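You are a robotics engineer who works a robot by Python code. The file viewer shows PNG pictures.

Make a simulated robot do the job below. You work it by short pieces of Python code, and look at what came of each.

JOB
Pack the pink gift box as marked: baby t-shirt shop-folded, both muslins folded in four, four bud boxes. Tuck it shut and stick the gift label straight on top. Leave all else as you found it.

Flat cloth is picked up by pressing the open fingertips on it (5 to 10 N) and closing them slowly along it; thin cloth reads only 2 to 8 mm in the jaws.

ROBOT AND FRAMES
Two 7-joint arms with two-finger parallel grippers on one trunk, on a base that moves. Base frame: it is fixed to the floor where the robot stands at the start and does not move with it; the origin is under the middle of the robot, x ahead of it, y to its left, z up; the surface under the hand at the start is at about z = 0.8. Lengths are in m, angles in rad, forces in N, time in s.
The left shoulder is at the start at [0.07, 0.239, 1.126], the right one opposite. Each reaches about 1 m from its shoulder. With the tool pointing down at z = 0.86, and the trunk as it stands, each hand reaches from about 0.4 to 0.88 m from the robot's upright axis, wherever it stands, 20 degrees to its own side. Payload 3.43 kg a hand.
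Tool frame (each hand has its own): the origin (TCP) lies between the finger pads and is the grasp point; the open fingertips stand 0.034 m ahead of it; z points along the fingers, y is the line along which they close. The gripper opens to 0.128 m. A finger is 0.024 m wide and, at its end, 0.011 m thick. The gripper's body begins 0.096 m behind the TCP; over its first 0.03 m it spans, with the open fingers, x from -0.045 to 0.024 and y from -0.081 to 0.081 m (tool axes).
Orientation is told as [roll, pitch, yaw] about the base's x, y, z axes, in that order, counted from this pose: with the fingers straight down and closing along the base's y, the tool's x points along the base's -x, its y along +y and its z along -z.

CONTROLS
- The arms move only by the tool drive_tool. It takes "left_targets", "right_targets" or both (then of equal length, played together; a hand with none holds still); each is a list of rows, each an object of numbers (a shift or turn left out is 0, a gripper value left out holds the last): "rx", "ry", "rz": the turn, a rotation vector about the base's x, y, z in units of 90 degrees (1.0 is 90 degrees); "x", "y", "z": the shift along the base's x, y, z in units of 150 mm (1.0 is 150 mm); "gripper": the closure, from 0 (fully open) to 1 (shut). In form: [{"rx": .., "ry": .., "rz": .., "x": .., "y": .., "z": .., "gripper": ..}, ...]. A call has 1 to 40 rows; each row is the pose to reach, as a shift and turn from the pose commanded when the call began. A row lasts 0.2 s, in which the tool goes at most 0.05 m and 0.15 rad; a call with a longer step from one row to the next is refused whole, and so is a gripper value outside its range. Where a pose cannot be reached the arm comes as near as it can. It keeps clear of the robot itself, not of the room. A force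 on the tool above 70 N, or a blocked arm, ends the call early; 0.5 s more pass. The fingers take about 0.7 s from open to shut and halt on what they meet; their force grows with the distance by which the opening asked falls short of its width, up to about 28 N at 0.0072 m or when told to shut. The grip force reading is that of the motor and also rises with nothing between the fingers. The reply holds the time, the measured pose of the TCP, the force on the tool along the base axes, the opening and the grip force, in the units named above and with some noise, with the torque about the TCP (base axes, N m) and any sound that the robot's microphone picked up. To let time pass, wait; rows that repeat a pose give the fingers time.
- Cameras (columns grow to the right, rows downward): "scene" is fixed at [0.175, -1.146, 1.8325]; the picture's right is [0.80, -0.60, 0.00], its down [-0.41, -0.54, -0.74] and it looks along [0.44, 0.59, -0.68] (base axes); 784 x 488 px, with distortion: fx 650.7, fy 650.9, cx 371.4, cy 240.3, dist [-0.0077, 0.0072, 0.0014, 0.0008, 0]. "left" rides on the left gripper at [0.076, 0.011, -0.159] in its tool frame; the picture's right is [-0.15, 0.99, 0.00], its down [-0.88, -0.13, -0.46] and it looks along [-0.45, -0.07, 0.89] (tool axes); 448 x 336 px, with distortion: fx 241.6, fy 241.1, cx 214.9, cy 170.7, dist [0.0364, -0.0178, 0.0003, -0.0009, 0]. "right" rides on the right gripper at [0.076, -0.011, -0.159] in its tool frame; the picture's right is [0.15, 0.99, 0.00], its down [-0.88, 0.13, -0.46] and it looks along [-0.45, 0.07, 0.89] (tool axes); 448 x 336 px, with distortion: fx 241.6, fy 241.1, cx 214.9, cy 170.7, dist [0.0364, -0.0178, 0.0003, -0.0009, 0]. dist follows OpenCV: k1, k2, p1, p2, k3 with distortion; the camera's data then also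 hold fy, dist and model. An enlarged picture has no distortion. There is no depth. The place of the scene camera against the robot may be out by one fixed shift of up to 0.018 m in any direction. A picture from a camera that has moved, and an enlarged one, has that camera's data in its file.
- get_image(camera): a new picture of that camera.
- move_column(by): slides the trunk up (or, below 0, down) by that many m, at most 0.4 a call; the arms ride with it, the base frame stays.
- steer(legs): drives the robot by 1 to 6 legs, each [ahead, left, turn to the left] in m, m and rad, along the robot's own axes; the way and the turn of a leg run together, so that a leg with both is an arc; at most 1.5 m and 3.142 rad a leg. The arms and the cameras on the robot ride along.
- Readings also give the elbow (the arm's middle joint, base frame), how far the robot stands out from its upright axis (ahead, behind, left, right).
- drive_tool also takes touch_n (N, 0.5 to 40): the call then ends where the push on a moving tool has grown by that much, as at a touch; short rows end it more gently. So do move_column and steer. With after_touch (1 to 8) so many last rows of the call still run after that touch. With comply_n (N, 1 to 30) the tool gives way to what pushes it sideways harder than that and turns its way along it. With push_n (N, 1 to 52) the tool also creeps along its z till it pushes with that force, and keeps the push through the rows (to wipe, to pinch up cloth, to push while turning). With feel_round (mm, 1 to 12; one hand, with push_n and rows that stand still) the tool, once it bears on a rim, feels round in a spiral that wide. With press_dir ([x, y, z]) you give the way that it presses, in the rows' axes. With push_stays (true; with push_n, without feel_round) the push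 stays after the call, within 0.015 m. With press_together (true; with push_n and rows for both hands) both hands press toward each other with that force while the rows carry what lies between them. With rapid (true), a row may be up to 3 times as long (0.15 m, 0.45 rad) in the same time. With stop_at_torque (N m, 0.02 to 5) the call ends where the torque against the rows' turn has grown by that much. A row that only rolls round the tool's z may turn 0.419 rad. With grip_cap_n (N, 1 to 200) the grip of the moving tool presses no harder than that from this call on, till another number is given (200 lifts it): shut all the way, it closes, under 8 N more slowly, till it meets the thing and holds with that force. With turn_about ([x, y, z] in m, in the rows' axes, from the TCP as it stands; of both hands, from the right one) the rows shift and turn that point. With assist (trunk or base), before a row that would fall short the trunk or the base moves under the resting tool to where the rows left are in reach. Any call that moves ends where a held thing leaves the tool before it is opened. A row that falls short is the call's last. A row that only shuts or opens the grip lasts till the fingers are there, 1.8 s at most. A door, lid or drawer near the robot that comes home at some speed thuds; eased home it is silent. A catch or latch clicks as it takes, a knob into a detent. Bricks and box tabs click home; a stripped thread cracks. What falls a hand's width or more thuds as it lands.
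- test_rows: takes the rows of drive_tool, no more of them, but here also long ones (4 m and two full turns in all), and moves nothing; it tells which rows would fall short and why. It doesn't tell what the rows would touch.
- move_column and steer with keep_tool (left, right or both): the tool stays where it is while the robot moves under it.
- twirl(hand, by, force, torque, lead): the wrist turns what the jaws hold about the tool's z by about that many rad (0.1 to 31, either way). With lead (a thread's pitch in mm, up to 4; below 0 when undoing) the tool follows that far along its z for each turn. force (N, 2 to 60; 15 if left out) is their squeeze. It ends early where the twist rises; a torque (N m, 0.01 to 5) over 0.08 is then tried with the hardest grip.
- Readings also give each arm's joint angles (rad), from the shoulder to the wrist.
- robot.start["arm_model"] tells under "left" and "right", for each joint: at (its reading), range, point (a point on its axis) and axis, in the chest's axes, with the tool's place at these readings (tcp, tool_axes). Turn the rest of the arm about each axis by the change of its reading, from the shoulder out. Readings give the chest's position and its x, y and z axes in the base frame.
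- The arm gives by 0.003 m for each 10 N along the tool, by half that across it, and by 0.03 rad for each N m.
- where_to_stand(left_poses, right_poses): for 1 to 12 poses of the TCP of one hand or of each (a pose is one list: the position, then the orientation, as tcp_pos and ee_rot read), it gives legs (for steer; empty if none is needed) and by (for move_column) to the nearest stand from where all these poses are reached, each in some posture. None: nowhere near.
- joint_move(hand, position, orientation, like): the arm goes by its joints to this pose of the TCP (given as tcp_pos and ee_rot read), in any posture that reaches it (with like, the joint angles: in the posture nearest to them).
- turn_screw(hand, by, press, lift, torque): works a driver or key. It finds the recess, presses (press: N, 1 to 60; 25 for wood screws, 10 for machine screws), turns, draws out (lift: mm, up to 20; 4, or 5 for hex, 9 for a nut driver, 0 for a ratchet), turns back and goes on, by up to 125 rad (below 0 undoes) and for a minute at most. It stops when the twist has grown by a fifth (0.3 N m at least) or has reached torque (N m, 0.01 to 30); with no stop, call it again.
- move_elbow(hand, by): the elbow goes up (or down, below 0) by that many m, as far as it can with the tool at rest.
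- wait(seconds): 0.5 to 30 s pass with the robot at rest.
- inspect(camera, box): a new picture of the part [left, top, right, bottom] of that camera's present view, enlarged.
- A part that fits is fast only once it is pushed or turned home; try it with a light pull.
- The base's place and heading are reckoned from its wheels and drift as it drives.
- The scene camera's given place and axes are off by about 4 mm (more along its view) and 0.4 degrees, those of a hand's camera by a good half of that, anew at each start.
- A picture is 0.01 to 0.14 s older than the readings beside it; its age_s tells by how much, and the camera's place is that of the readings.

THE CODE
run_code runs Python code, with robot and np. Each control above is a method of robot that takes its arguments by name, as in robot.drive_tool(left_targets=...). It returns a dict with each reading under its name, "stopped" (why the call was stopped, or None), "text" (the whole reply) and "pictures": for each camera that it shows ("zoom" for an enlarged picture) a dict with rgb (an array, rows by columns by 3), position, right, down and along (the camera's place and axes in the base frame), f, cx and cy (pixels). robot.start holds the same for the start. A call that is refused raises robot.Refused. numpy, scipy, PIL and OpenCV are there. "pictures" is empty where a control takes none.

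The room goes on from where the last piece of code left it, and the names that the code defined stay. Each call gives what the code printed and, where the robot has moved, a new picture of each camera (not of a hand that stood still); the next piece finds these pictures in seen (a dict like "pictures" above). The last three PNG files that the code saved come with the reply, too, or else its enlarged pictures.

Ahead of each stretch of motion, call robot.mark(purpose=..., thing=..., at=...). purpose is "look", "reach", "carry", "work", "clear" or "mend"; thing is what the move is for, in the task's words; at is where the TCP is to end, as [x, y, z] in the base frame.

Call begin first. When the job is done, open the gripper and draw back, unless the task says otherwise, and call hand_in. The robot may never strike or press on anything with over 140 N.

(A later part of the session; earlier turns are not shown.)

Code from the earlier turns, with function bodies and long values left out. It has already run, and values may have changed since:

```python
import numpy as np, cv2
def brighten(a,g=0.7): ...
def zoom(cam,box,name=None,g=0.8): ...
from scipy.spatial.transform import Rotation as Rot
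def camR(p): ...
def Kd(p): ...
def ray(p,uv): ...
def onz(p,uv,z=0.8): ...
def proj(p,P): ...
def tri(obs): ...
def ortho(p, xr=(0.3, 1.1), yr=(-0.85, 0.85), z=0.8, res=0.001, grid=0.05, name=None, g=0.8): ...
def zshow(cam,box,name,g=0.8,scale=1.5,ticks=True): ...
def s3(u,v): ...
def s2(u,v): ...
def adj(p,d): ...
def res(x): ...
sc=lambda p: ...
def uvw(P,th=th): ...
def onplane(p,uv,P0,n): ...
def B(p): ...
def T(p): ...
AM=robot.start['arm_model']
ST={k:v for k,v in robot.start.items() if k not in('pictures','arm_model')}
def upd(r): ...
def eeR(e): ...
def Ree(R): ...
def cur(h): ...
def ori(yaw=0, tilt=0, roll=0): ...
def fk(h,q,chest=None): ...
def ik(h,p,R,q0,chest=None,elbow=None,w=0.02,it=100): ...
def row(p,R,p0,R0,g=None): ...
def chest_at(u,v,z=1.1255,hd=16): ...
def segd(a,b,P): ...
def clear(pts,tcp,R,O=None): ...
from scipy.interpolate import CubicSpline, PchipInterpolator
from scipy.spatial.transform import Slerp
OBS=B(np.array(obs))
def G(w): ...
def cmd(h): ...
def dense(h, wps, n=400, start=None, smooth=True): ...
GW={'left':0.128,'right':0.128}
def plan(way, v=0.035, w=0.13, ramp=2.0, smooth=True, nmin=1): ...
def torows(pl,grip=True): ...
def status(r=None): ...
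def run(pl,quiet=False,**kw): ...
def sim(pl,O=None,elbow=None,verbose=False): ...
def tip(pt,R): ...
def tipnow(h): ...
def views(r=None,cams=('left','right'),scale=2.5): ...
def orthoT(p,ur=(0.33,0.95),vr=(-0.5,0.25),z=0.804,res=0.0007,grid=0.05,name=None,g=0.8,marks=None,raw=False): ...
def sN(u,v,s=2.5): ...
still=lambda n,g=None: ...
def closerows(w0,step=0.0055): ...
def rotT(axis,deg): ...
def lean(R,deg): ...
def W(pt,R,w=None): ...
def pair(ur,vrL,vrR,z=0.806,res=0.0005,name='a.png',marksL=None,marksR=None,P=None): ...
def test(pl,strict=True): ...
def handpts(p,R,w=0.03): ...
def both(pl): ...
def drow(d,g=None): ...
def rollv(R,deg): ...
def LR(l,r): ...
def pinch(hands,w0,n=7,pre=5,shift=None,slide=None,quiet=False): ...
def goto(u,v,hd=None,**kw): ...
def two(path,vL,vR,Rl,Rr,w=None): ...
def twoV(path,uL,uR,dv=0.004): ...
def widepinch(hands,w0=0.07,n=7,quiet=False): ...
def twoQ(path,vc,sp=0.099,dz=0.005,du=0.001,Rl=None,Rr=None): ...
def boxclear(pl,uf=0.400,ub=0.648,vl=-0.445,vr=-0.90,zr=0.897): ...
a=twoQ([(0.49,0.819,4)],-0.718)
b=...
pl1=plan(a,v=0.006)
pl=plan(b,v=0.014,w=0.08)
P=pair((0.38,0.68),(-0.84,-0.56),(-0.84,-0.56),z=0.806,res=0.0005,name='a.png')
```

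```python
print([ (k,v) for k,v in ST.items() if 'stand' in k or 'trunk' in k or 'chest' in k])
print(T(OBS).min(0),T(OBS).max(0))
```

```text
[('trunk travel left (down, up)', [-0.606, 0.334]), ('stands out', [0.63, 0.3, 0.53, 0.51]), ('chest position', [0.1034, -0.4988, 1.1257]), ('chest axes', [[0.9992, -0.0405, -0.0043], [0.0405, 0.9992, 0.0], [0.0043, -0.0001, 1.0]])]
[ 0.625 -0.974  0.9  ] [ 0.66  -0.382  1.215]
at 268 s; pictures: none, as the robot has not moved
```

```python
def simseq(seq,ch,verbose=True,n=8):
    # seq: list of {hand:(tip_pt,R)}
    q={h:np.array(ST[h+'_joint angles']) for h in seq[0]}
    prev=None
    for s in seq:
        gm=[9,9];em={h:0 for h in s}
        for a in (np.linspace(0,1,n+1)[1:] if prev is not None else [1]):
            S={}
            for h,(pt,R) in s.items():
                if prev is not None:
                    p0,R0=prev[h];pt_=np.array(p0)*(1-a)+np.array(pt)*a
                    R_=Slerp([0,1],Rot.from_matrix([R0,R]))(a).as_matrix()
                else: pt_,R_=np.array(pt),R
                p=B(tip(pt_,R_))
                q[h],e,pts=ik(h,p,R_,q[h],ch,it=200);em[h]=max(em[h],e);S[h]=(pts,p,R_)
            if len(S)==2:
                (a_,pa,Ra),(b_,pb,Rb)=S['left'],S['right']
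                A=handpts(pa,Ra);Bp=handpts(pb,Rb)
                gm[0]=min(gm[0],np.linalg.norm(A[:,None]-Bp[None],axis=2).min())
                gm[1]=min(gm[1],segd(a_[3],a_[5],Bp).min()-0.05,segd(b_[3],b_[5],A).min()-0.05)
        if verbose:
            for h in s: print('  ',h,'e %.4f'%em[h],'q',np.round(q[h],2),'el',T(S[h][0][3]),'d %.3f'%np.linalg.norm(S[h][0][5]-S[h][0][1]))
            print('   gaps',np.round(gm,3))
        prev=s
def pairpose(c,ang,sp,z,tl=0,tr=0,ln=0):
    # pair centred at c; ang: yaw of the pair (0: left hand at +v)
    a=np.radians(ang);d=np.array([-np.sin(a),np.cos(a)])*sp/2
    Rz=rotT([0,0,1],ang)
    return {'left':([c[0]+d[0],c[1]+d[1],z],Rz@lean(ori(90,tl),ln)),'right':([c[0]-d[0],c[1]-d[1],z],Rz@lean(ori(-90,tr),ln))}
print(AM['left']['range'])
for bu,bv in [(0.09,0.20),(0.10,0.22)]:
    ch=chest_at(bu,bv);print('base',bu,bv)
    seq=[pairpose((bu+0.47,bv),0,0.24,1.0),pairpose((0.831,0.297),0,0.243,0.80),pairpose((0.80,0.29),0,0.243,0.93),pairpose((0.70,0.22),-45,0.243,0.95),pairpose((0.65,0.19),-90,0.243,0.92),pairpose((0.65,0.31),-90,0.243,0.81),pairpose((0.65,0.28),-45,0.2,0.86,10,4),pairpose((0.65,0.27),0,0.097,0.80,29,7)]
    simseq(seq,ch)
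```

```text
[[-1.15192, 2.96706], [-0.40143, 2.56563], [-2.56563, 2.56563], [0.03491, 2.51327], [-2.86234, 2.86234], [-2.00713, 2.00713], [-3.00197, 3.00197]]
base 0.09 0.2
   left e 0.0000 q [ 2.    0.59 -1.68  2.11 -1.2   1.51 -0.08] el [0.5014 0.6529 1.278 ] d 0.441
   right e 0.0000 q [ 1.88  0.6  -1.53  2.11 -1.24  1.62 -0.05] el [ 0.5133 -0.2539  1.2433] d 0.441
   gaps [0.044 0.104]
   left e 0.0000 q [ 1.6   0.47 -1.81  1.18 -1.45  1.37 -0.87] el [0.5566 0.6062 1.132 ] d 0.673
   right e 0.0001 q [ 1.53  0.12 -1.69  0.99 -1.53  1.45 -0.71] el [ 0.5892 -0.0579  1.1085] d 0.706
   gaps [0.044 0.104]
   left e 0.0000 q [ 1.79  0.52 -1.77  1.33 -1.37  1.54 -0.79] el [0.5394 0.6268 1.2044] d 0.645
   right e 0.0000 q [ 1.71  0.2  -1.62  1.17 -1.44  1.6  -0.6 ] el [ 0.5829 -0.0904  1.1844] d 0.676
   gaps [0.047 0.107]
   left e 0.0000 q [ 1.78  0.36 -1.7   1.32 -1.36  1.58 -1.41] el [0.5639 0.5608 1.2111] d 0.647
   right e 0.0000 q [ 1.81  0.46 -1.62  1.93 -1.35  1.54  0.68] el [ 0.5479 -0.1977  1.2217] d 0.494
   gaps [0.029 0.09 ]
   left e 0.0000 q [ 1.72  0.15 -1.66  1.24 -1.41  1.56 -2.06] el [0.5843 0.4716 1.1883] d 0.663
   right e 0.0000 q [ 1.85  0.32 -1.69  2.12 -1.36  1.41  1.77] el [ 0.5619 -0.1431  1.2381] d 0.438
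   gaps [0.029 0.066]
   left e 0.0000 q [ 1.59  0.4  -1.74  1.42 -1.53  1.42 -2.13] el [0.5681 0.5756 1.1295] d 0.627
   right e 0.0000 q [ 1.67  0.01 -1.81  1.88 -1.54  1.32  1.85] el [ 0.5875 -0.0122  1.1642] d 0.509
   gaps [0.047 0.067]
   left e 0.0000 q [ 1.64  0.57 -1.69  1.55 -1.33  1.46 -1.4 ] el [0.5383 0.6432 1.1502] d 0.596
   right e 0.0000 q [ 1.75  0.3  -1.77  2.02 -1.53  1.32  0.92] el [ 0.5732 -0.1358  1.1951] d 0.468
   gaps [0.031 0.07 ]
   left e 0.0000 q [ 1.47  0.82 -1.69  1.92 -1.43  0.97 -0.56] el [0.4735 0.7324 1.0916] d 0.498
   right e 0.0000 q [ 1.61  0.3  -1.79  1.76 -1.55  1.24 -0.12] el [ 0.579  -0.1346  1.138 ] d 0.543
   gaps [0.023 0.095]
base 0.1 0.22
   left e 0.0000 q [ 2.    0.59 -1.68  2.11 -1.2   1.51 -0.08] el [0.5114 0.6729 1.278 ] d 0.441
   right e 0.0000 q [ 1.88  0.6  -1.53  2.11 -1.24  1.62 -0.05] el [ 0.5233 -0.2339  1.2433] d 0.441
   gaps [0.044 0.104]
   left e 0.0000 q [ 1.61  0.46 -1.82  1.23 -1.46  1.37 -0.81] el [0.5684 0.6218 1.1339] d 0.664
   right e 0.0000 q [ 1.54  0.18 -1.69  1.08 -1.54  1.45 -0.67] el [ 0.5972 -0.0656  1.1101] d 0.691
   gaps [0.044 0.104]
   left e 0.0000 q [ 1.79  0.51 -1.76  1.37 -1.36  1.53 -0.73] el [0.5517 0.641  1.2066] d 0.636
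   right e 0.0000 q [ 1.71  0.26 -1.62  1.25 -1.43  1.6  -0.58] el [ 0.589  -0.0954  1.1853] d 0.661
   gaps [0.047 0.107]
   left e 0.0000 q [ 1.79  0.34 -1.69  1.35 -1.36  1.57 -1.36] el [0.5764 0.5712 1.2125] d 0.641
   right e 0.0000 q [ 1.82  0.51 -1.63  1.99 -1.34  1.54  0.69] el [ 0.549  -0.1979  1.2218] d 0.478
   gaps [0.029 0.09 ]
   left e 0.0000 q [ 1.72  0.12 -1.66  1.24 -1.41  1.56 -2.02] el [0.595  0.4785 1.1887] d 0.662
   right e 0.0000 q [ 1.85  0.37 -1.69  2.18 -1.36  1.41  1.78] el [ 0.5661 -0.1426  1.2388] d 0.419
   gaps [0.029 0.069]
   left e 0.0000 q [ 1.59  0.37 -1.74  1.44 -1.53  1.42 -2.08] el [0.5814 0.5852 1.1299] d 0.621
   right e 0.0000 q [ 1.68  0.05 -1.81  1.95 -1.56  1.31  1.89] el [ 0.5982 -0.0099  1.165 ] d 0.488
   gaps [0.047 0.07 ]
   left e 0.0000 q [ 1.64  0.55 -1.69  1.58 -1.34  1.45 -1.34] el [0.5528 0.6546 1.1505] d 0.588
   right e 0.0000 q [ 1.75  0.35 -1.78  2.08 -1.54  1.32  0.93] el [ 0.5778 -0.1353  1.1969] d 0.450
   gaps [0.031 0.074]
   left e 0.0000 q [ 1.47  0.79 -1.69  1.95 -1.48  0.96 -0.48] el [0.4917 0.7432 1.0902] d 0.488
   right e 0.0000 q [ 1.62  0.35 -1.8   1.82 -1.56  1.23 -0.11] el [ 0.5837 -0.1349  1.1411] d 0.526
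   gaps [0.023 0.095]
at 268 s; pictures: none, as the robot has not moved
```

```python
def pw(poses,ws=None):
    ws=ws or [None]*len(poses)
    return {h:[W(s[h][0],s[h][1],w) for s,w in zip(poses,ws)] for h in ['left','right']}
pl=plan(pw([pairpose((0.40,-0.648),-18,0.25,0.99)],[0.072]),v=0.035,w=0.13)
test(pl);both(pl);boxclear(pl)
robot.mark(purpose='reach',thing='purple muslin',at=[float(x) for x in B([0.831,0.419,0.836])])
r=run(pl,quiet=True)
r=goto(0.08,0.175,15.0)
P=views()
```

```text
7 rows; every row is in reach
left err 0.0001 {'upper': 0.155, 'fore': 0.111, 'hand': 0.148} q [ 1.98  0.62 -1.68  2.15 -1.22  1.51 -0.07] el [ 0.4903 -0.1951  1.27  ]
right err 0.0001 {'upper': 0.337, 'fore': 0.167, 'hand': 0.156} q [ 1.88  0.6  -1.54  2.13 -1.25  1.6  -0.04] el [ 0.2167 -1.0719  1.2384]
hand-hand 0.030 arm-hand 0.098
left min clearance 0.069 at row 1 0.093
right min clearance 0.063 at row 1 0.093
stopped: None
left T [0.5449 0.326  1.0236] z-ax [-0. -0. -1.] y-ax [-1.    0.01  0.  ] F [ 0.   0.4 -0.1] w 0.0722 gf 0.0 q [ 1.99  0.63 -1.68  2.16 -1.21  1.5  -0.06] el [0.493 0.661 1.272]
right T [0.541  0.0747 1.0242] z-ax [ 0. -0. -1.] y-ax [ 1.   -0.01  0.  ] F [0.3 0.1 0.2] w 0.0729 gf 0.1 q [ 1.88  0.6  -1.54  2.15 -1.25  1.6  -0.02] el [ 0.491 -0.26   1.24 ]
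t 274.7 chest [0.0828 0.2047 1.1248] base [0.018, 0.2163, 0.259]
at 275 s; pictures: scene, right, left, left.png, right.png
```

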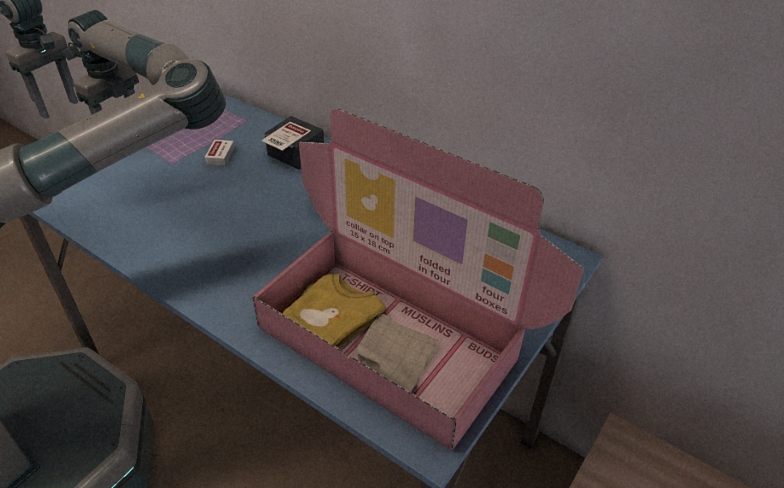

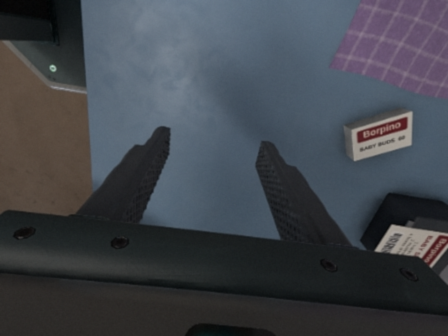

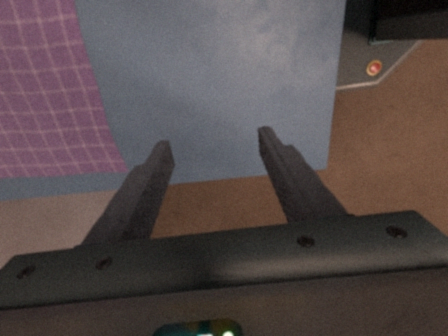

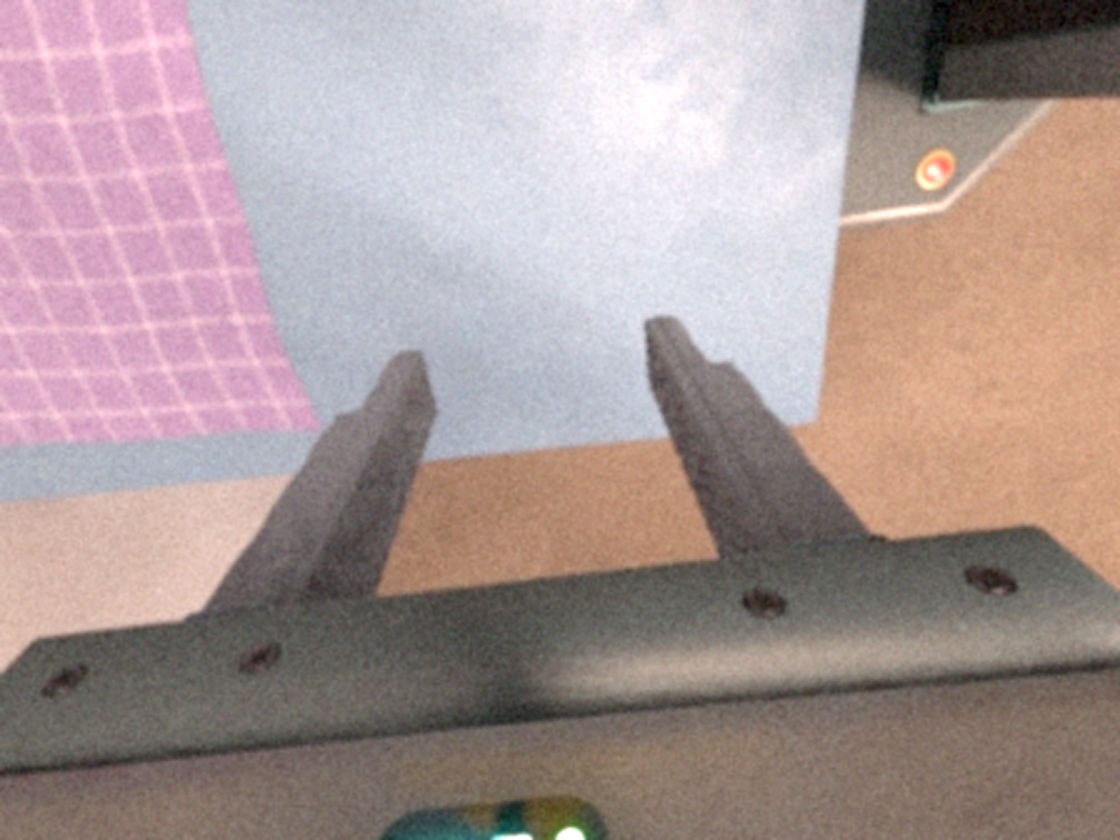

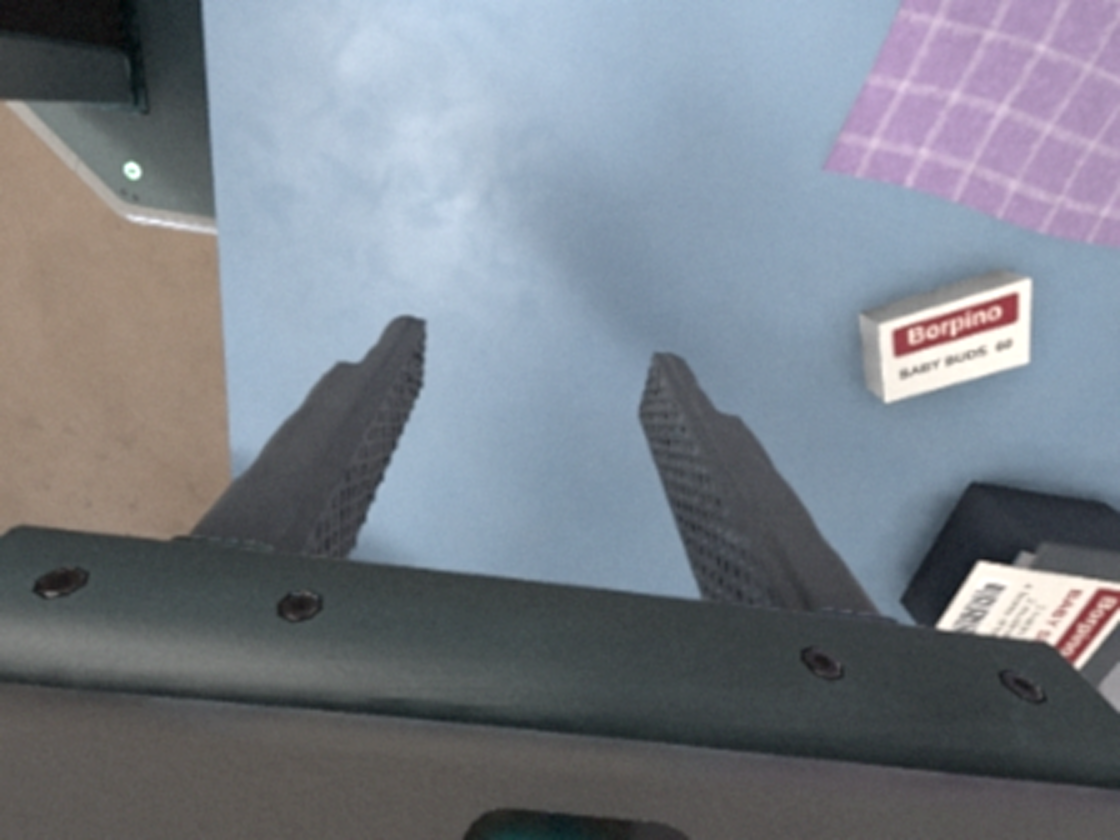

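```python
P=pair((0.32,1.02),(0.1,0.52),(-0.15,0.3),z=0.801,res=0.0008,name='a.png',P=P)
print('L near corner',T(onz(P['left'],sN(318,429),0.801)),'R near corner',T(onz(P['right'],sN(823,170),0.801)))
print('L edge',T(onz(P['left'],sN(0,444),0.801)),'R edge',T(onz(P['right'],sN(1119,244),0.801)))
print('table front', T(onz(P['left'],sN(817,422),0.80)),T(onz(P['left'],sN(864,5),0.80)),T(onz(P['right'],sN(203,5),0.80)),T(onz(P['right'],sN(231,470),0.80)))
ps=zshow('scene',[250,240,530,450],'s.png')
```

```text
L near corner [0.7175 0.4188 0.801 ] R near corner [0.6979 0.1441 0.801 ]
L edge [0.9407 0.3946 0.801 ] R edge [0.8901 0.1268 0.801 ]
table front [0.3689 0.4701 0.8   ] [0.3573 0.2267 0.8   ] [0.3515 0.177  0.8   ] [ 0.3376 -0.1092  0.8   ]
at 275 s; pictures: a.png, s.png
```

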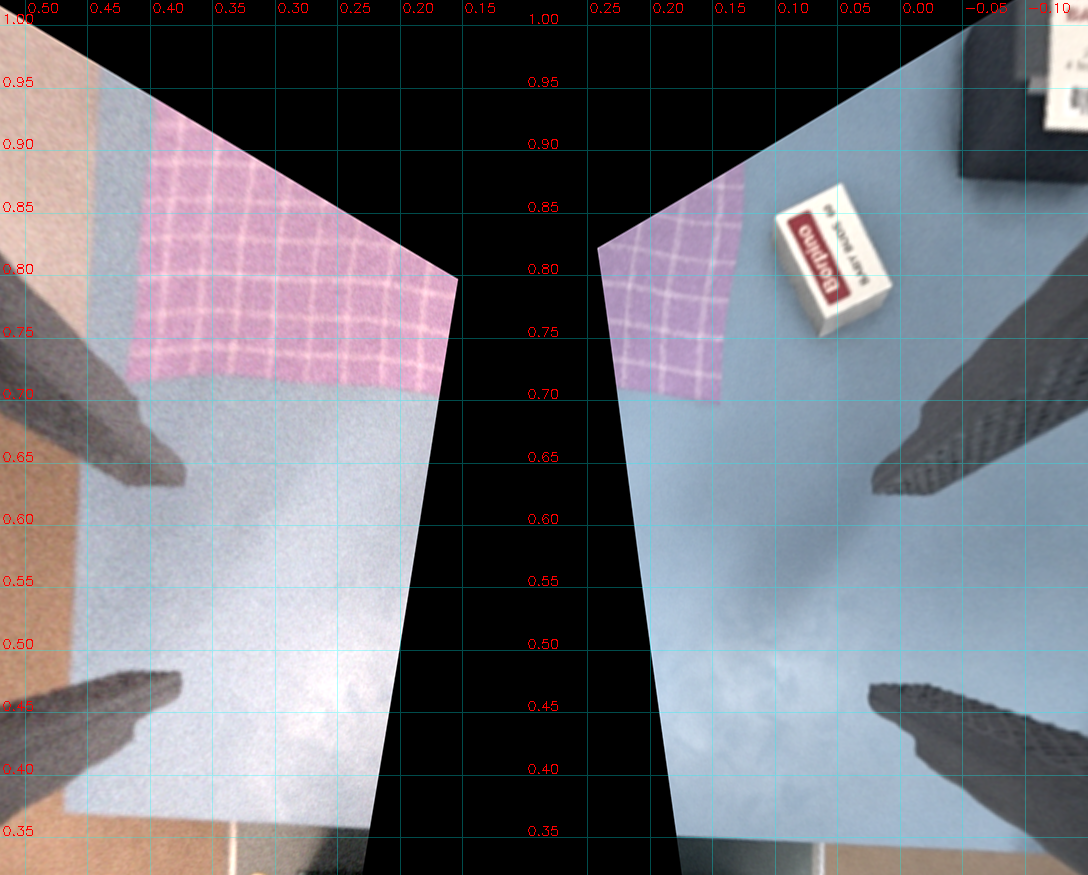

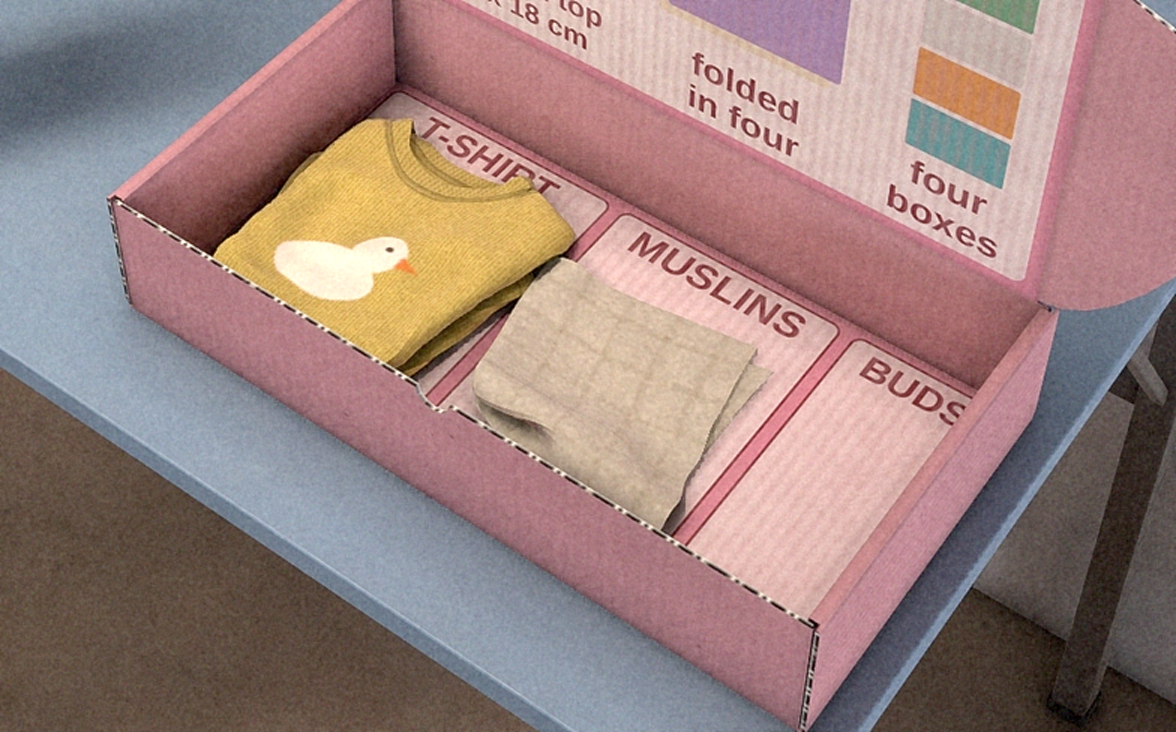

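```python
pl=plan(pw([pairpose((0.76,0.25),-4.0,0.24,0.94),pairpose((0.847,0.267),-4.5,0.234,0.885)]),v=0.035,w=0.13)
test(pl);both(pl)
robot.mark(purpose='reach',thing='purple muslin',at=[float(x) for x in pl['left'][-1][0]])
r=run(pl)
P=pair((0.66,1.04),(0.2,0.48),(0.06,0.34),z=0.801,res=0.0005,name='a.png',marksL=[tipnow('left')],marksR=[tipnow('right')])
```

```text
12 rows; every row is in reach
left err 0.0 {'upper': 0.851, 'fore': 0.675, 'hand': 0.664} q [ 1.69  0.36 -1.76  0.99 -1.39  1.51 -1.02] el [0.5655 0.5558 1.1688]
right err 0.0 {'upper': 0.141, 'fore': 0.161, 'hand': 0.415} q [ 1.65  0.11 -1.65  0.89 -1.46  1.56 -0.73] el [ 0.5712 -0.0577  1.1555]
hand-hand 0.038 arm-hand 0.098
stopped: None
  > left joints allow a turn about the tool's z of: [1.92, -4.014]
  > right joints allow a turn about the tool's z of: [3.665, -2.269]
left T [0.8565 0.3837 0.9186] z-ax [ 0. -0. -1.] y-ax [-1.    0.07 -0.  ] F [-0.1  0.2  0.4] w 0.0722 gf 0.2 q [ 1.7   0.38 -1.75  1.03 -1.4   1.51 -0.99] el [0.563 0.563 1.171]
right T [0.8379 0.1501 0.9186] z-ax [-0.  0. -1.] y-ax [ 1.   -0.08 -0.  ] F [0.4 0.4 0. ] w 0.0729 gf 0.0 q [ 1.65  0.12 -1.65  0.93 -1.47  1.56 -0.71] el [ 0.571 -0.066  1.157]
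t 278.1 chest [0.0846 0.2049 1.1249] base [0.018, 0.2164, 0.259]
at 278 s; pictures: scene, right, left, a.png
```

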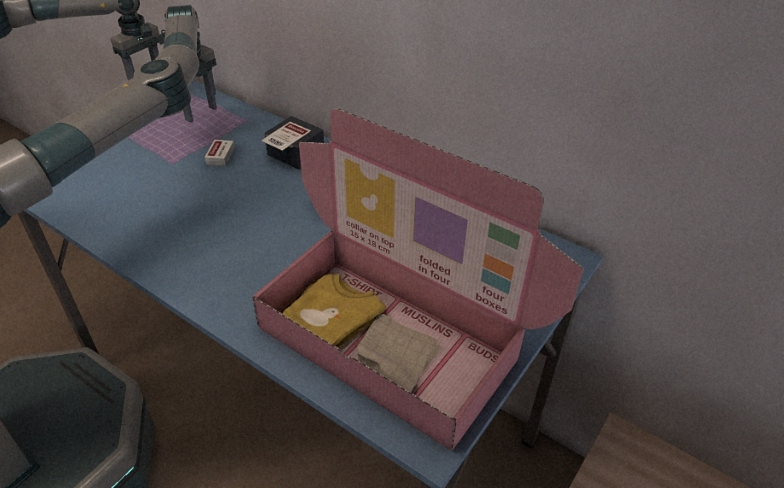

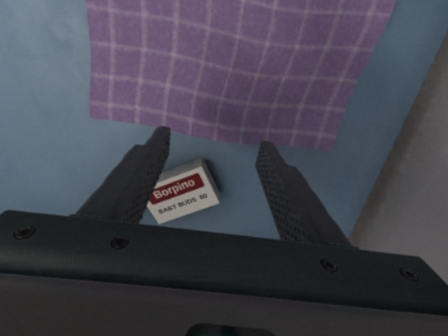

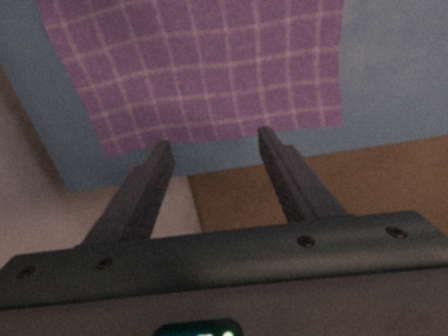

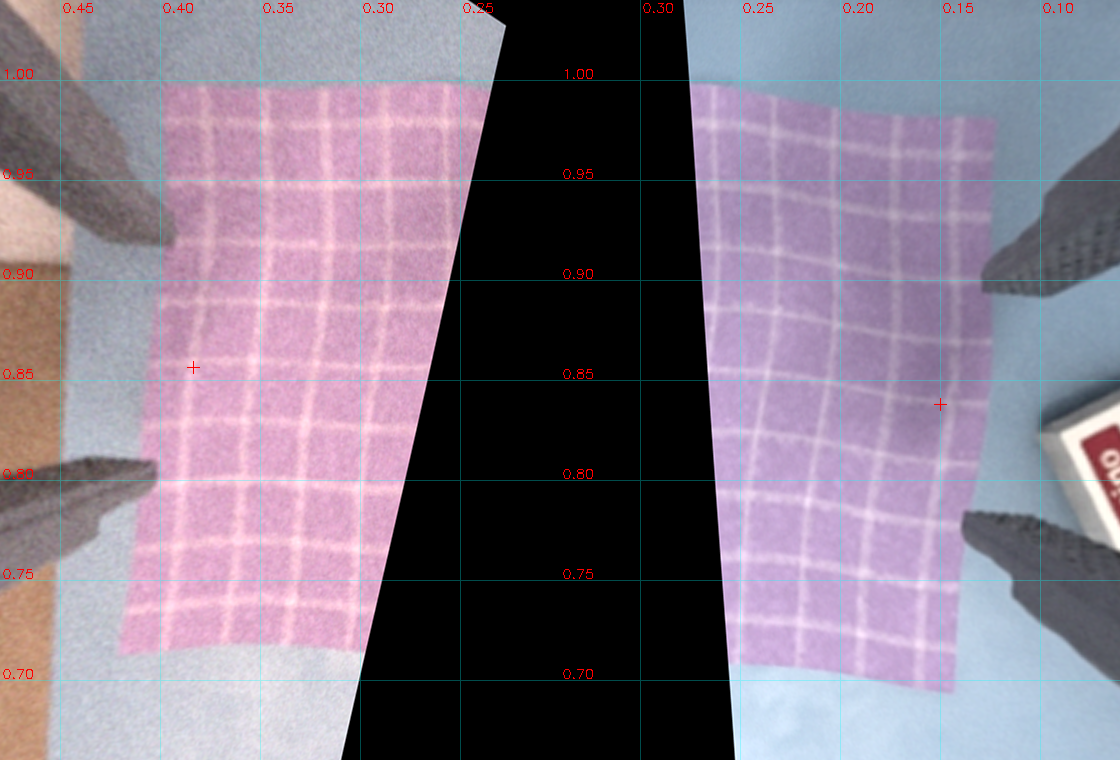

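```python
Rl=ori(84,0);Rr=ori(-96,0)
pl=plan({'left':[W([0.857,0.386,0.83],Rl),W([0.857,0.386,0.8035],Rl)],'right':[W([0.8375,0.148,0.83],Rr),W([0.8375,0.148,0.8035],Rr)]},v=0.02)
robot.mark(purpose='reach',thing='purple muslin',at=[float(x) for x in pl['left'][-1][0]])
r=run(pl)
robot.mark(purpose='work',thing='purple muslin',at=[float(x) for x in pl['left'][-1][0]])
r=widepinch(['left','right'],0.072,7)
print(tipnow('left'),tipnow('right'))
P=views()
```

```text
stopped: None
  > left joints allow a turn about the tool's z of: [1.92, -4.014]
  > right joints allow a turn about the tool's z of: [3.665, -2.269]
left T [0.8565 0.3854 0.838 ] z-ax [ 0. -0. -1.] y-ax [-0.99  0.1  -0.  ] F [ 0.3 -0.1  0. ] w 0.0722 gf 0.0 q [ 1.59  0.38 -1.77  1.02 -1.46  1.41 -1.02] el [0.566 0.562 1.126]
right T [0.8373 0.1475 0.8381] z-ax [-0.  0. -1.] y-ax [ 1.  -0.1 -0. ] F [0.8 0.7 0.5] w 0.0729 gf 0.0 q [ 1.55  0.12 -1.68  0.93 -1.52  1.47 -0.69] el [ 0.572 -0.066  1.112]
t 280.0 chest [0.0846 0.2049 1.125 ] base [0.018, 0.2164, 0.259]
stopped: None
  > left joints allow a turn about the tool's z of: [1.92, -4.014]
  > right joints allow a turn about the tool's z of: [3.665, -2.269]
left T [0.8565 0.3844 0.8355] z-ax [ 0. -0. -1.] y-ax [-0.99  0.11 -0.  ] F [-1.3 -1.4  6.6] w 0.0025 gf 17.9 q [ 1.58  0.37 -1.77  1.01 -1.46  1.41 -1.03] el [0.566 0.56  1.123]
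right T [0.8368 0.1488 0.8347] z-ax [ 0. -0. -1.] y-ax [ 0.99 -0.1   0.  ] F [-0.9  1.4  7.4] w 0.0025 gf 19.0 q [ 1.54  0.12 -1.68  0.92 -1.53  1.46 -0.68] el [ 0.571 -0.064  1.109]
t 287.2 chest [0.0824 0.2047 1.125 ] base [0.018, 0.2164, 0.259]
[0.8567 0.3843 0.8015] [0.8369 0.1488 0.8007]
at 287 s; pictures: scene, right, left, left.png, right.png
```

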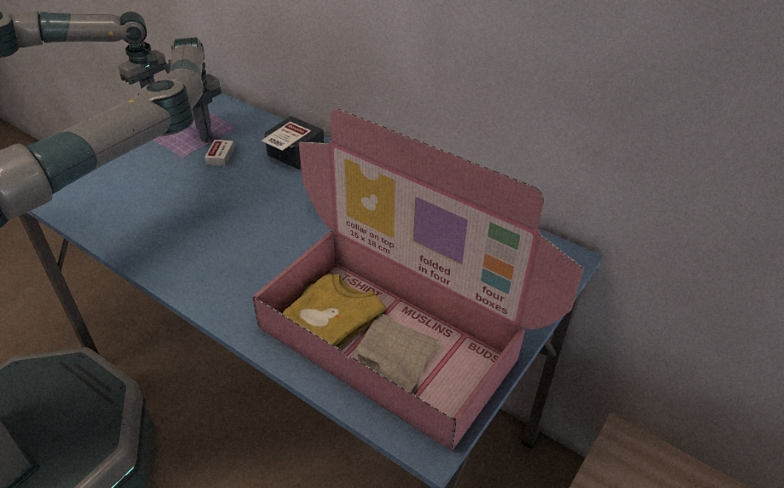

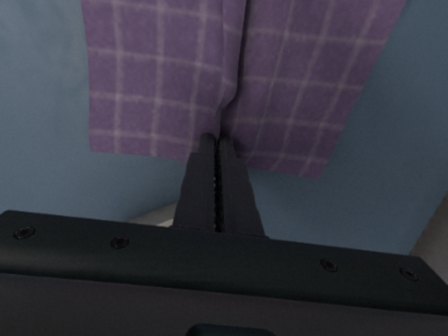

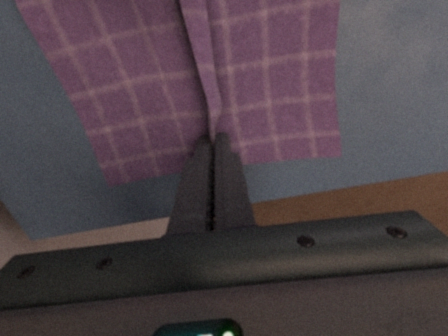

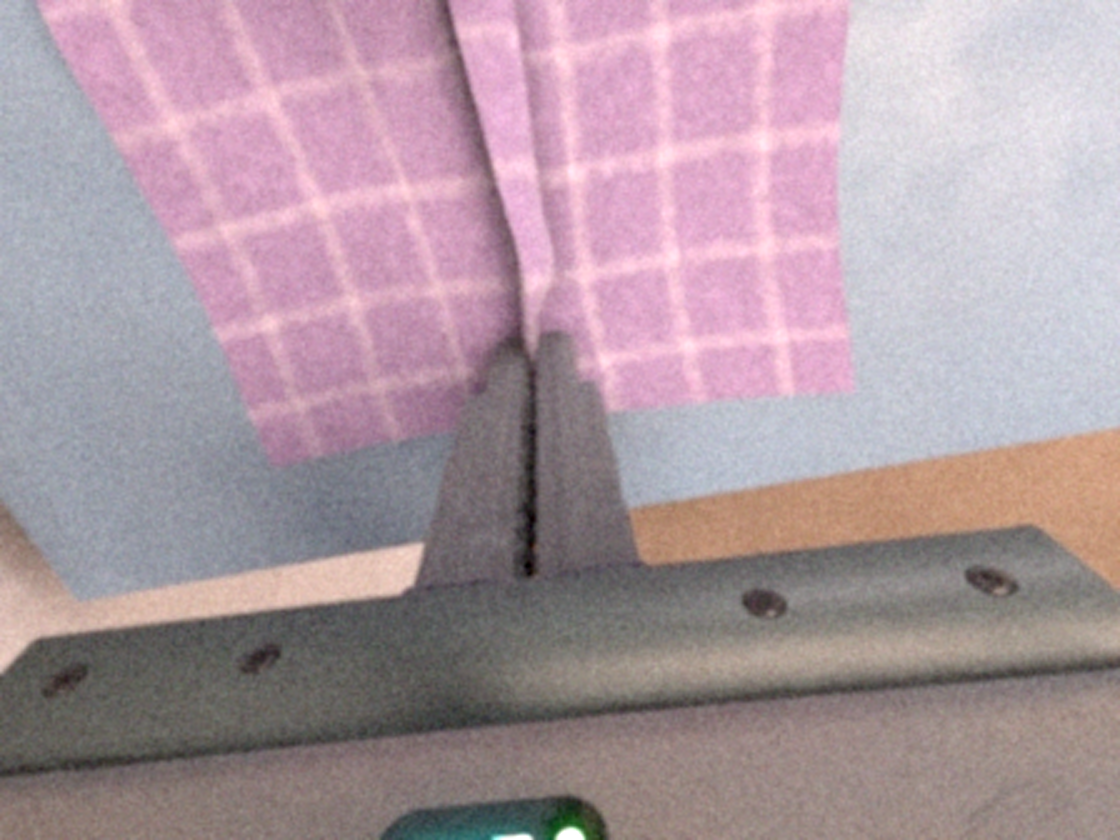

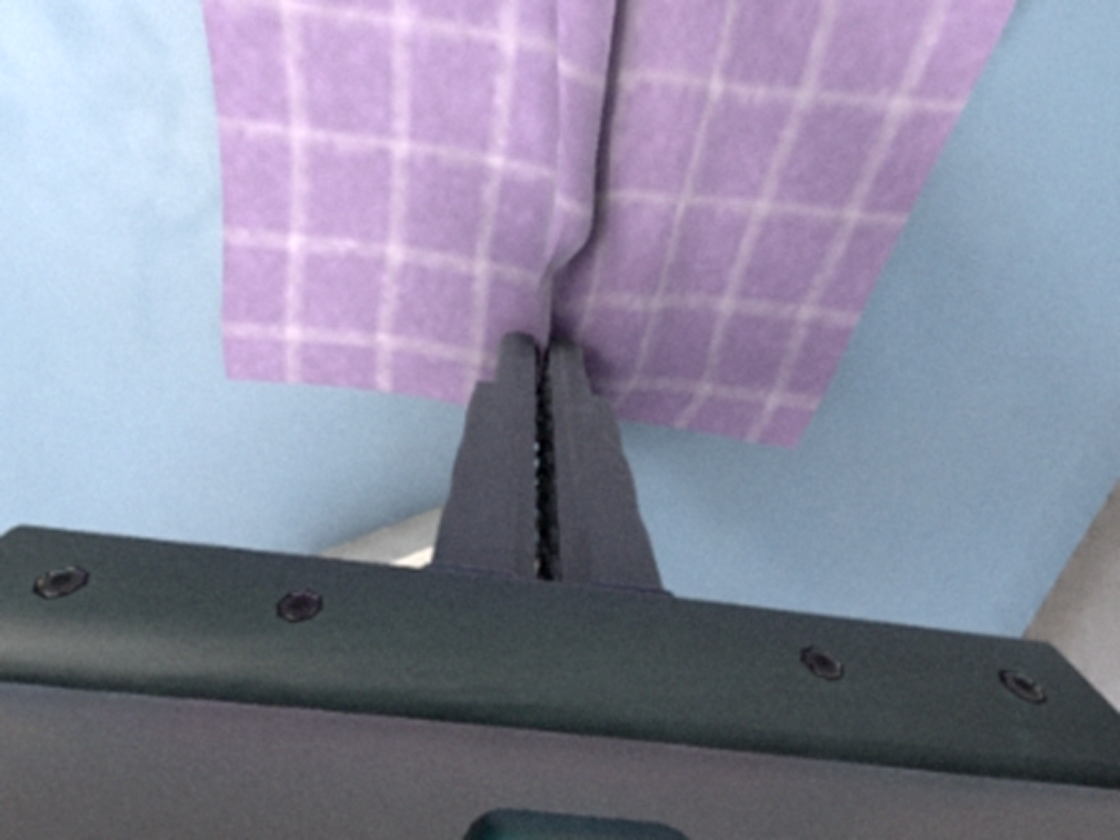

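```python
seq=[pairpose((0.847,0.2666),-5,0.238,0.84),pairpose((0.84,0.265),-5,0.239,0.92),pairpose((0.80,0.255),-15,0.239,0.965),pairpose((0.71,0.215),-52,0.239,0.97),pairpose((0.64,0.165),-90,0.239,0.955,ln=8)]
# keep the spacing on the arc: finer waypoints
def arcseq(keys,n=4):
    K=np.array(keys,float);t=np.arange(len(K));tt=np.linspace(0,len(K)-1,(len(K)-1)*n+1)
    X=PchipInterpolator(t,K)(tt)
    return [pairpose((x[0],x[1]),x[2],x[3],x[4],x[5],x[6],x[7]) for x in X]
keys=[(0.847,0.2666,-5,0.238,0.83,0,0,0),(0.842,0.265,-5,0.239,0.915,0,0,0),(0.80,0.255,-15,0.239,0.965,0,0,0),(0.71,0.215,-52,0.239,0.97,0,0,2),(0.64,0.165,-90,0.239,0.955,0,0,8)]
pl=plan(pw(arcseq(keys)),v=0.02,w=0.1)
test(pl);both(pl)
sp=[np.linalg.norm((a[0]+0.034*a[1][:,2])-(b[0]+0.034*b[1][:,2])) for a,b in zip(pl['left'],pl['right'])];print(np.round([min(sp),max(sp)],4))
robot.mark(purpose='work',thing='purple muslin',at=[float(x) for x in pl['left'][-1][0]])
r=run(pl)
P=views()
ps=zshow('scene',[40,40,260,230],'s.png')
```

```text
27 rows; every row is in reach
left err 0.0001 {'upper': 0.799, 'fore': 0.557, 'hand': 0.531} q [ 1.73  0.19 -1.57  1.25 -1.37  1.53 -2.05] el [0.5754 0.4845 1.191 ]
right err 0.0 {'upper': 0.174, 'fore': 0.194, 'hand': 0.472} q [ 1.94  0.28 -1.7   2.06 -1.24  1.52  1.7 ] el [ 0.5342 -0.1314  1.2745]
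hand-hand 0.041 arm-hand 0.065
[0.2367 0.239 ]
stopped: None
  > left joints allow a turn about the tool's z of: [0.873, -5.411]
  > right joints allow a turn about the tool's z of: [2.094, -4.712]
left T [0.7593 0.1702 0.9838] z-ax [ 0.   -0.14 -0.99] y-ax [-0.    0.99 -0.14] F [-0.7  0.2 -0.1] w 0.0025 gf 17.3 q [ 1.72  0.2  -1.56  1.29 -1.38  1.52 -2.03] el [0.576 0.488 1.19 ]
right T [0.5208 0.1682 0.9852] z-ax [-0.   -0.14 -0.99] y-ax [ 0.   -0.99  0.14] F [ 1.5  0.3 -0.2] w 0.0025 gf 18.8 q [ 1.94  0.28 -1.7   2.07 -1.24  1.52  1.72] el [ 0.534 -0.132  1.274]
t 293.7 chest [0.0836 0.2043 1.1244] base [0.018, 0.2164, 0.259]
at 294 s; pictures: scene, right, left, left.png, right.png, s.png
```

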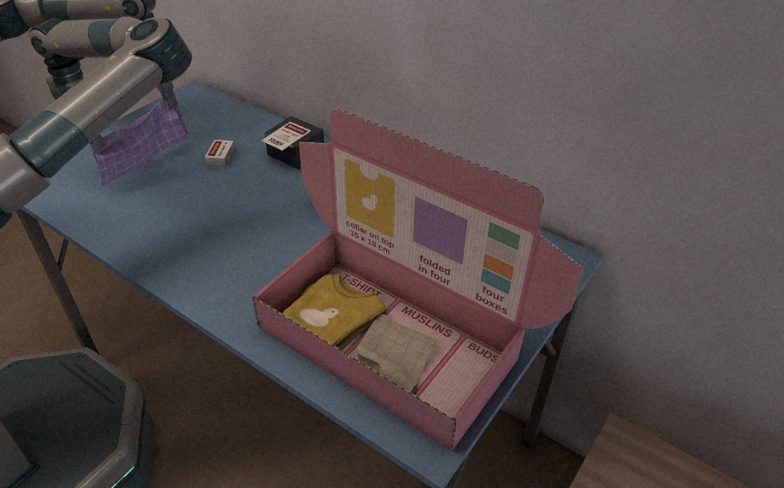

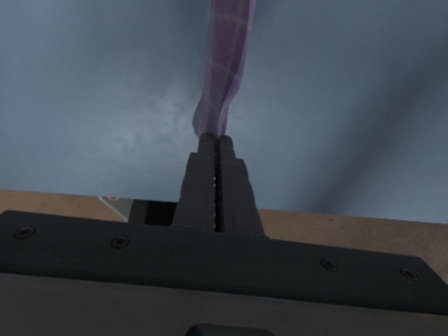

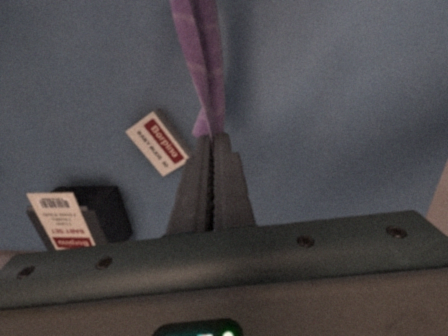

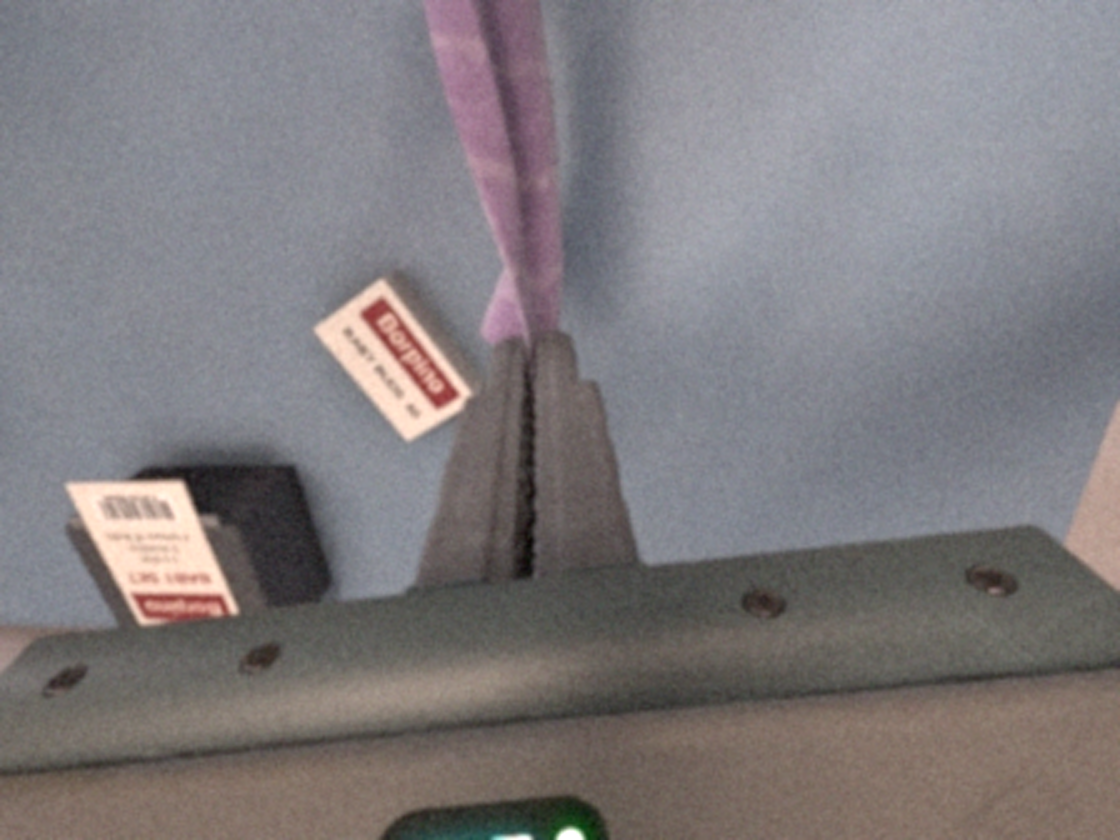

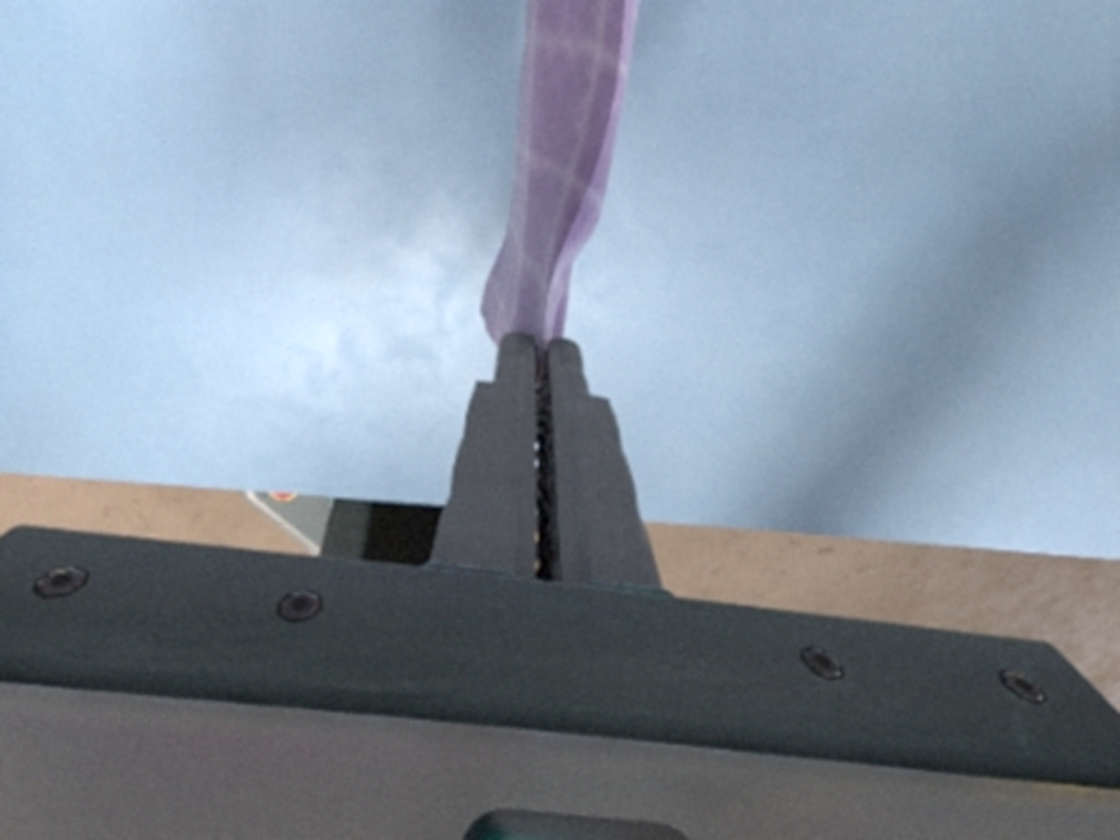

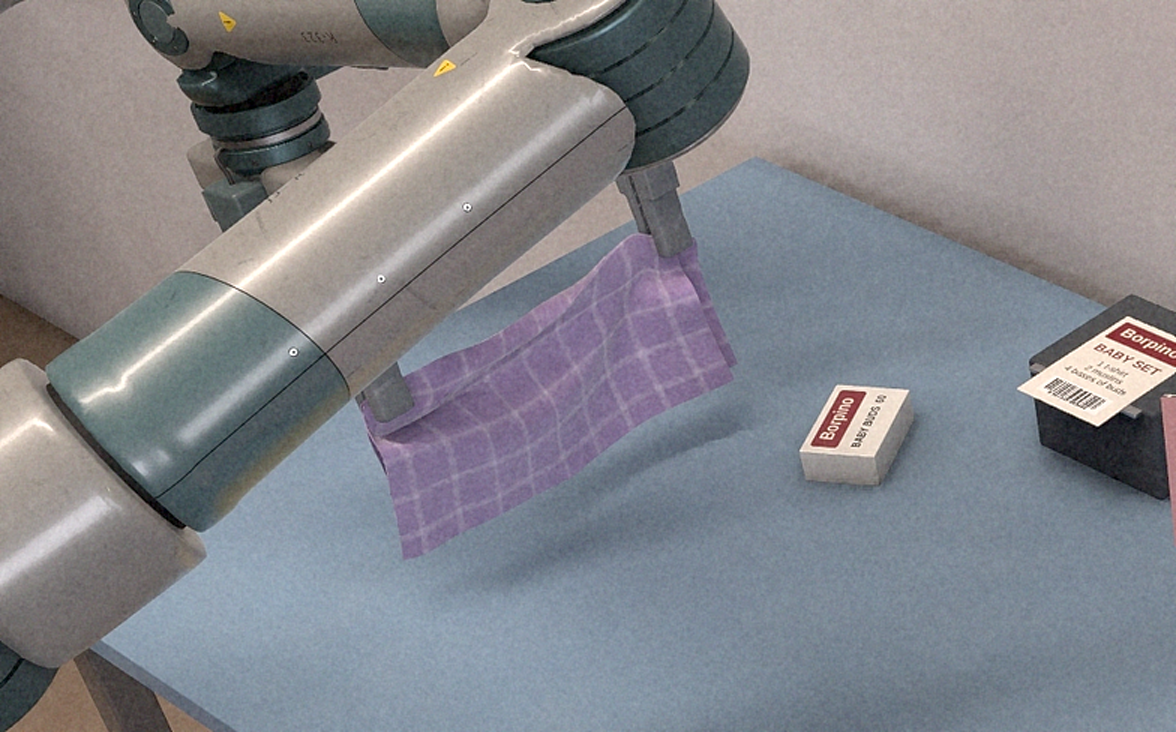

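```python
def sidepath(path,uc=0.64,sp=0.239,ang=-90):
    return [pairpose((uc,p[0]),ang,sp,p[1],0,0,p[2]) for p in path]
path=[(0.16,0.922,20),(0.185,0.895,28),(0.225,0.86,35),(0.265,0.83,41),(0.295,0.815,45)]
pl=plan(pw(sidepath(path)),v=0.014,w=0.08)
test(pl);both(pl)
for h in pl: print(h,min(T(handpts(*pl[h][-1]))[:,2]))
```

```text
19 rows; right hand would fall short: row 18, 19 (row 18: joint 2, 6 at its end (1 is at the shoulder); short by 0.005 m and 0.017 rad; no clear posture reaches the last pose from here; it does with the base 0.071 m ahead and 0.071 to the left; it does with the tool turned by [0.244, 0.07, 0.0] rad about the base axes; with assist the robot looks for a place from which the rows are in reach)
Traceback (most recent call last):
  File "code81", line 5, in <module>
    test(pl);both(pl)
    ~~~~^^^^
  File "code20", line 7, in test
    if strict: assert 'every row is in reach' in t
                      ^^^^^^^^^^^^^^^^^^^^^^^^^^^^
AssertionError
at 294 s; pictures: scene
```

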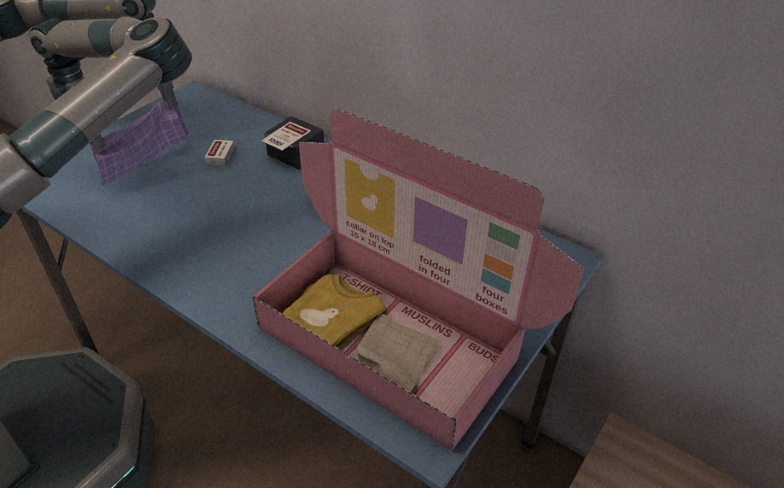

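```python
for uc,dv in [(0.61,-0.06),(0.605,-0.09)]:
    path=[(0.165+dv,0.925,20),(0.185+dv,0.895,28),(0.225+dv,0.86,35),(0.265+dv,0.83,41),(0.295+dv,0.815,45)]
    pl=plan(pw(sidepath(path+[(0.335+dv,0.825,45)],uc)),v=0.014,w=0.08)
    test(pl,False);both(pl)
    for h in pl: print(h,min(T(handpts(*pl[h][-1]))[:,2]))
```

```text
24 rows; every row is in reach
left err 0.0001 {'upper': 0.795, 'fore': 0.533, 'hand': 0.492} q [ 1.23  0.73 -1.33  1.59 -1.24  1.03 -2.45] el [0.4833 0.6978 1.0183]
right err 0.0072 {'upper': 0.224, 'fore': 0.244, 'hand': 0.497} q [ 1.61 -0.38 -1.91  1.45 -1.31  1.99  1.81] el [0.5342 0.1442 1.1278]
hand-hand 0.042 arm-hand 0.058
left 0.8186360389693215
right 0.8186360389693215
26 rows; every row is in reach
left err 0.0001 {'upper': 0.775, 'fore': 0.505, 'hand': 0.461} q [ 1.24  0.69 -1.34  1.61 -1.28  1.   -2.39] el [0.4937 0.6831 1.0166]
right err 0.0001 {'upper': 0.208, 'fore': 0.228, 'hand': 0.47} q [ 1.73 -0.37 -2.02  1.56 -1.21  1.84  1.82] el [0.5336 0.1393 1.1711]
hand-hand 0.042 arm-hand 0.066
left 0.8186360389693215
right 0.8186360389693215
at 294 s; pictures: scene
```

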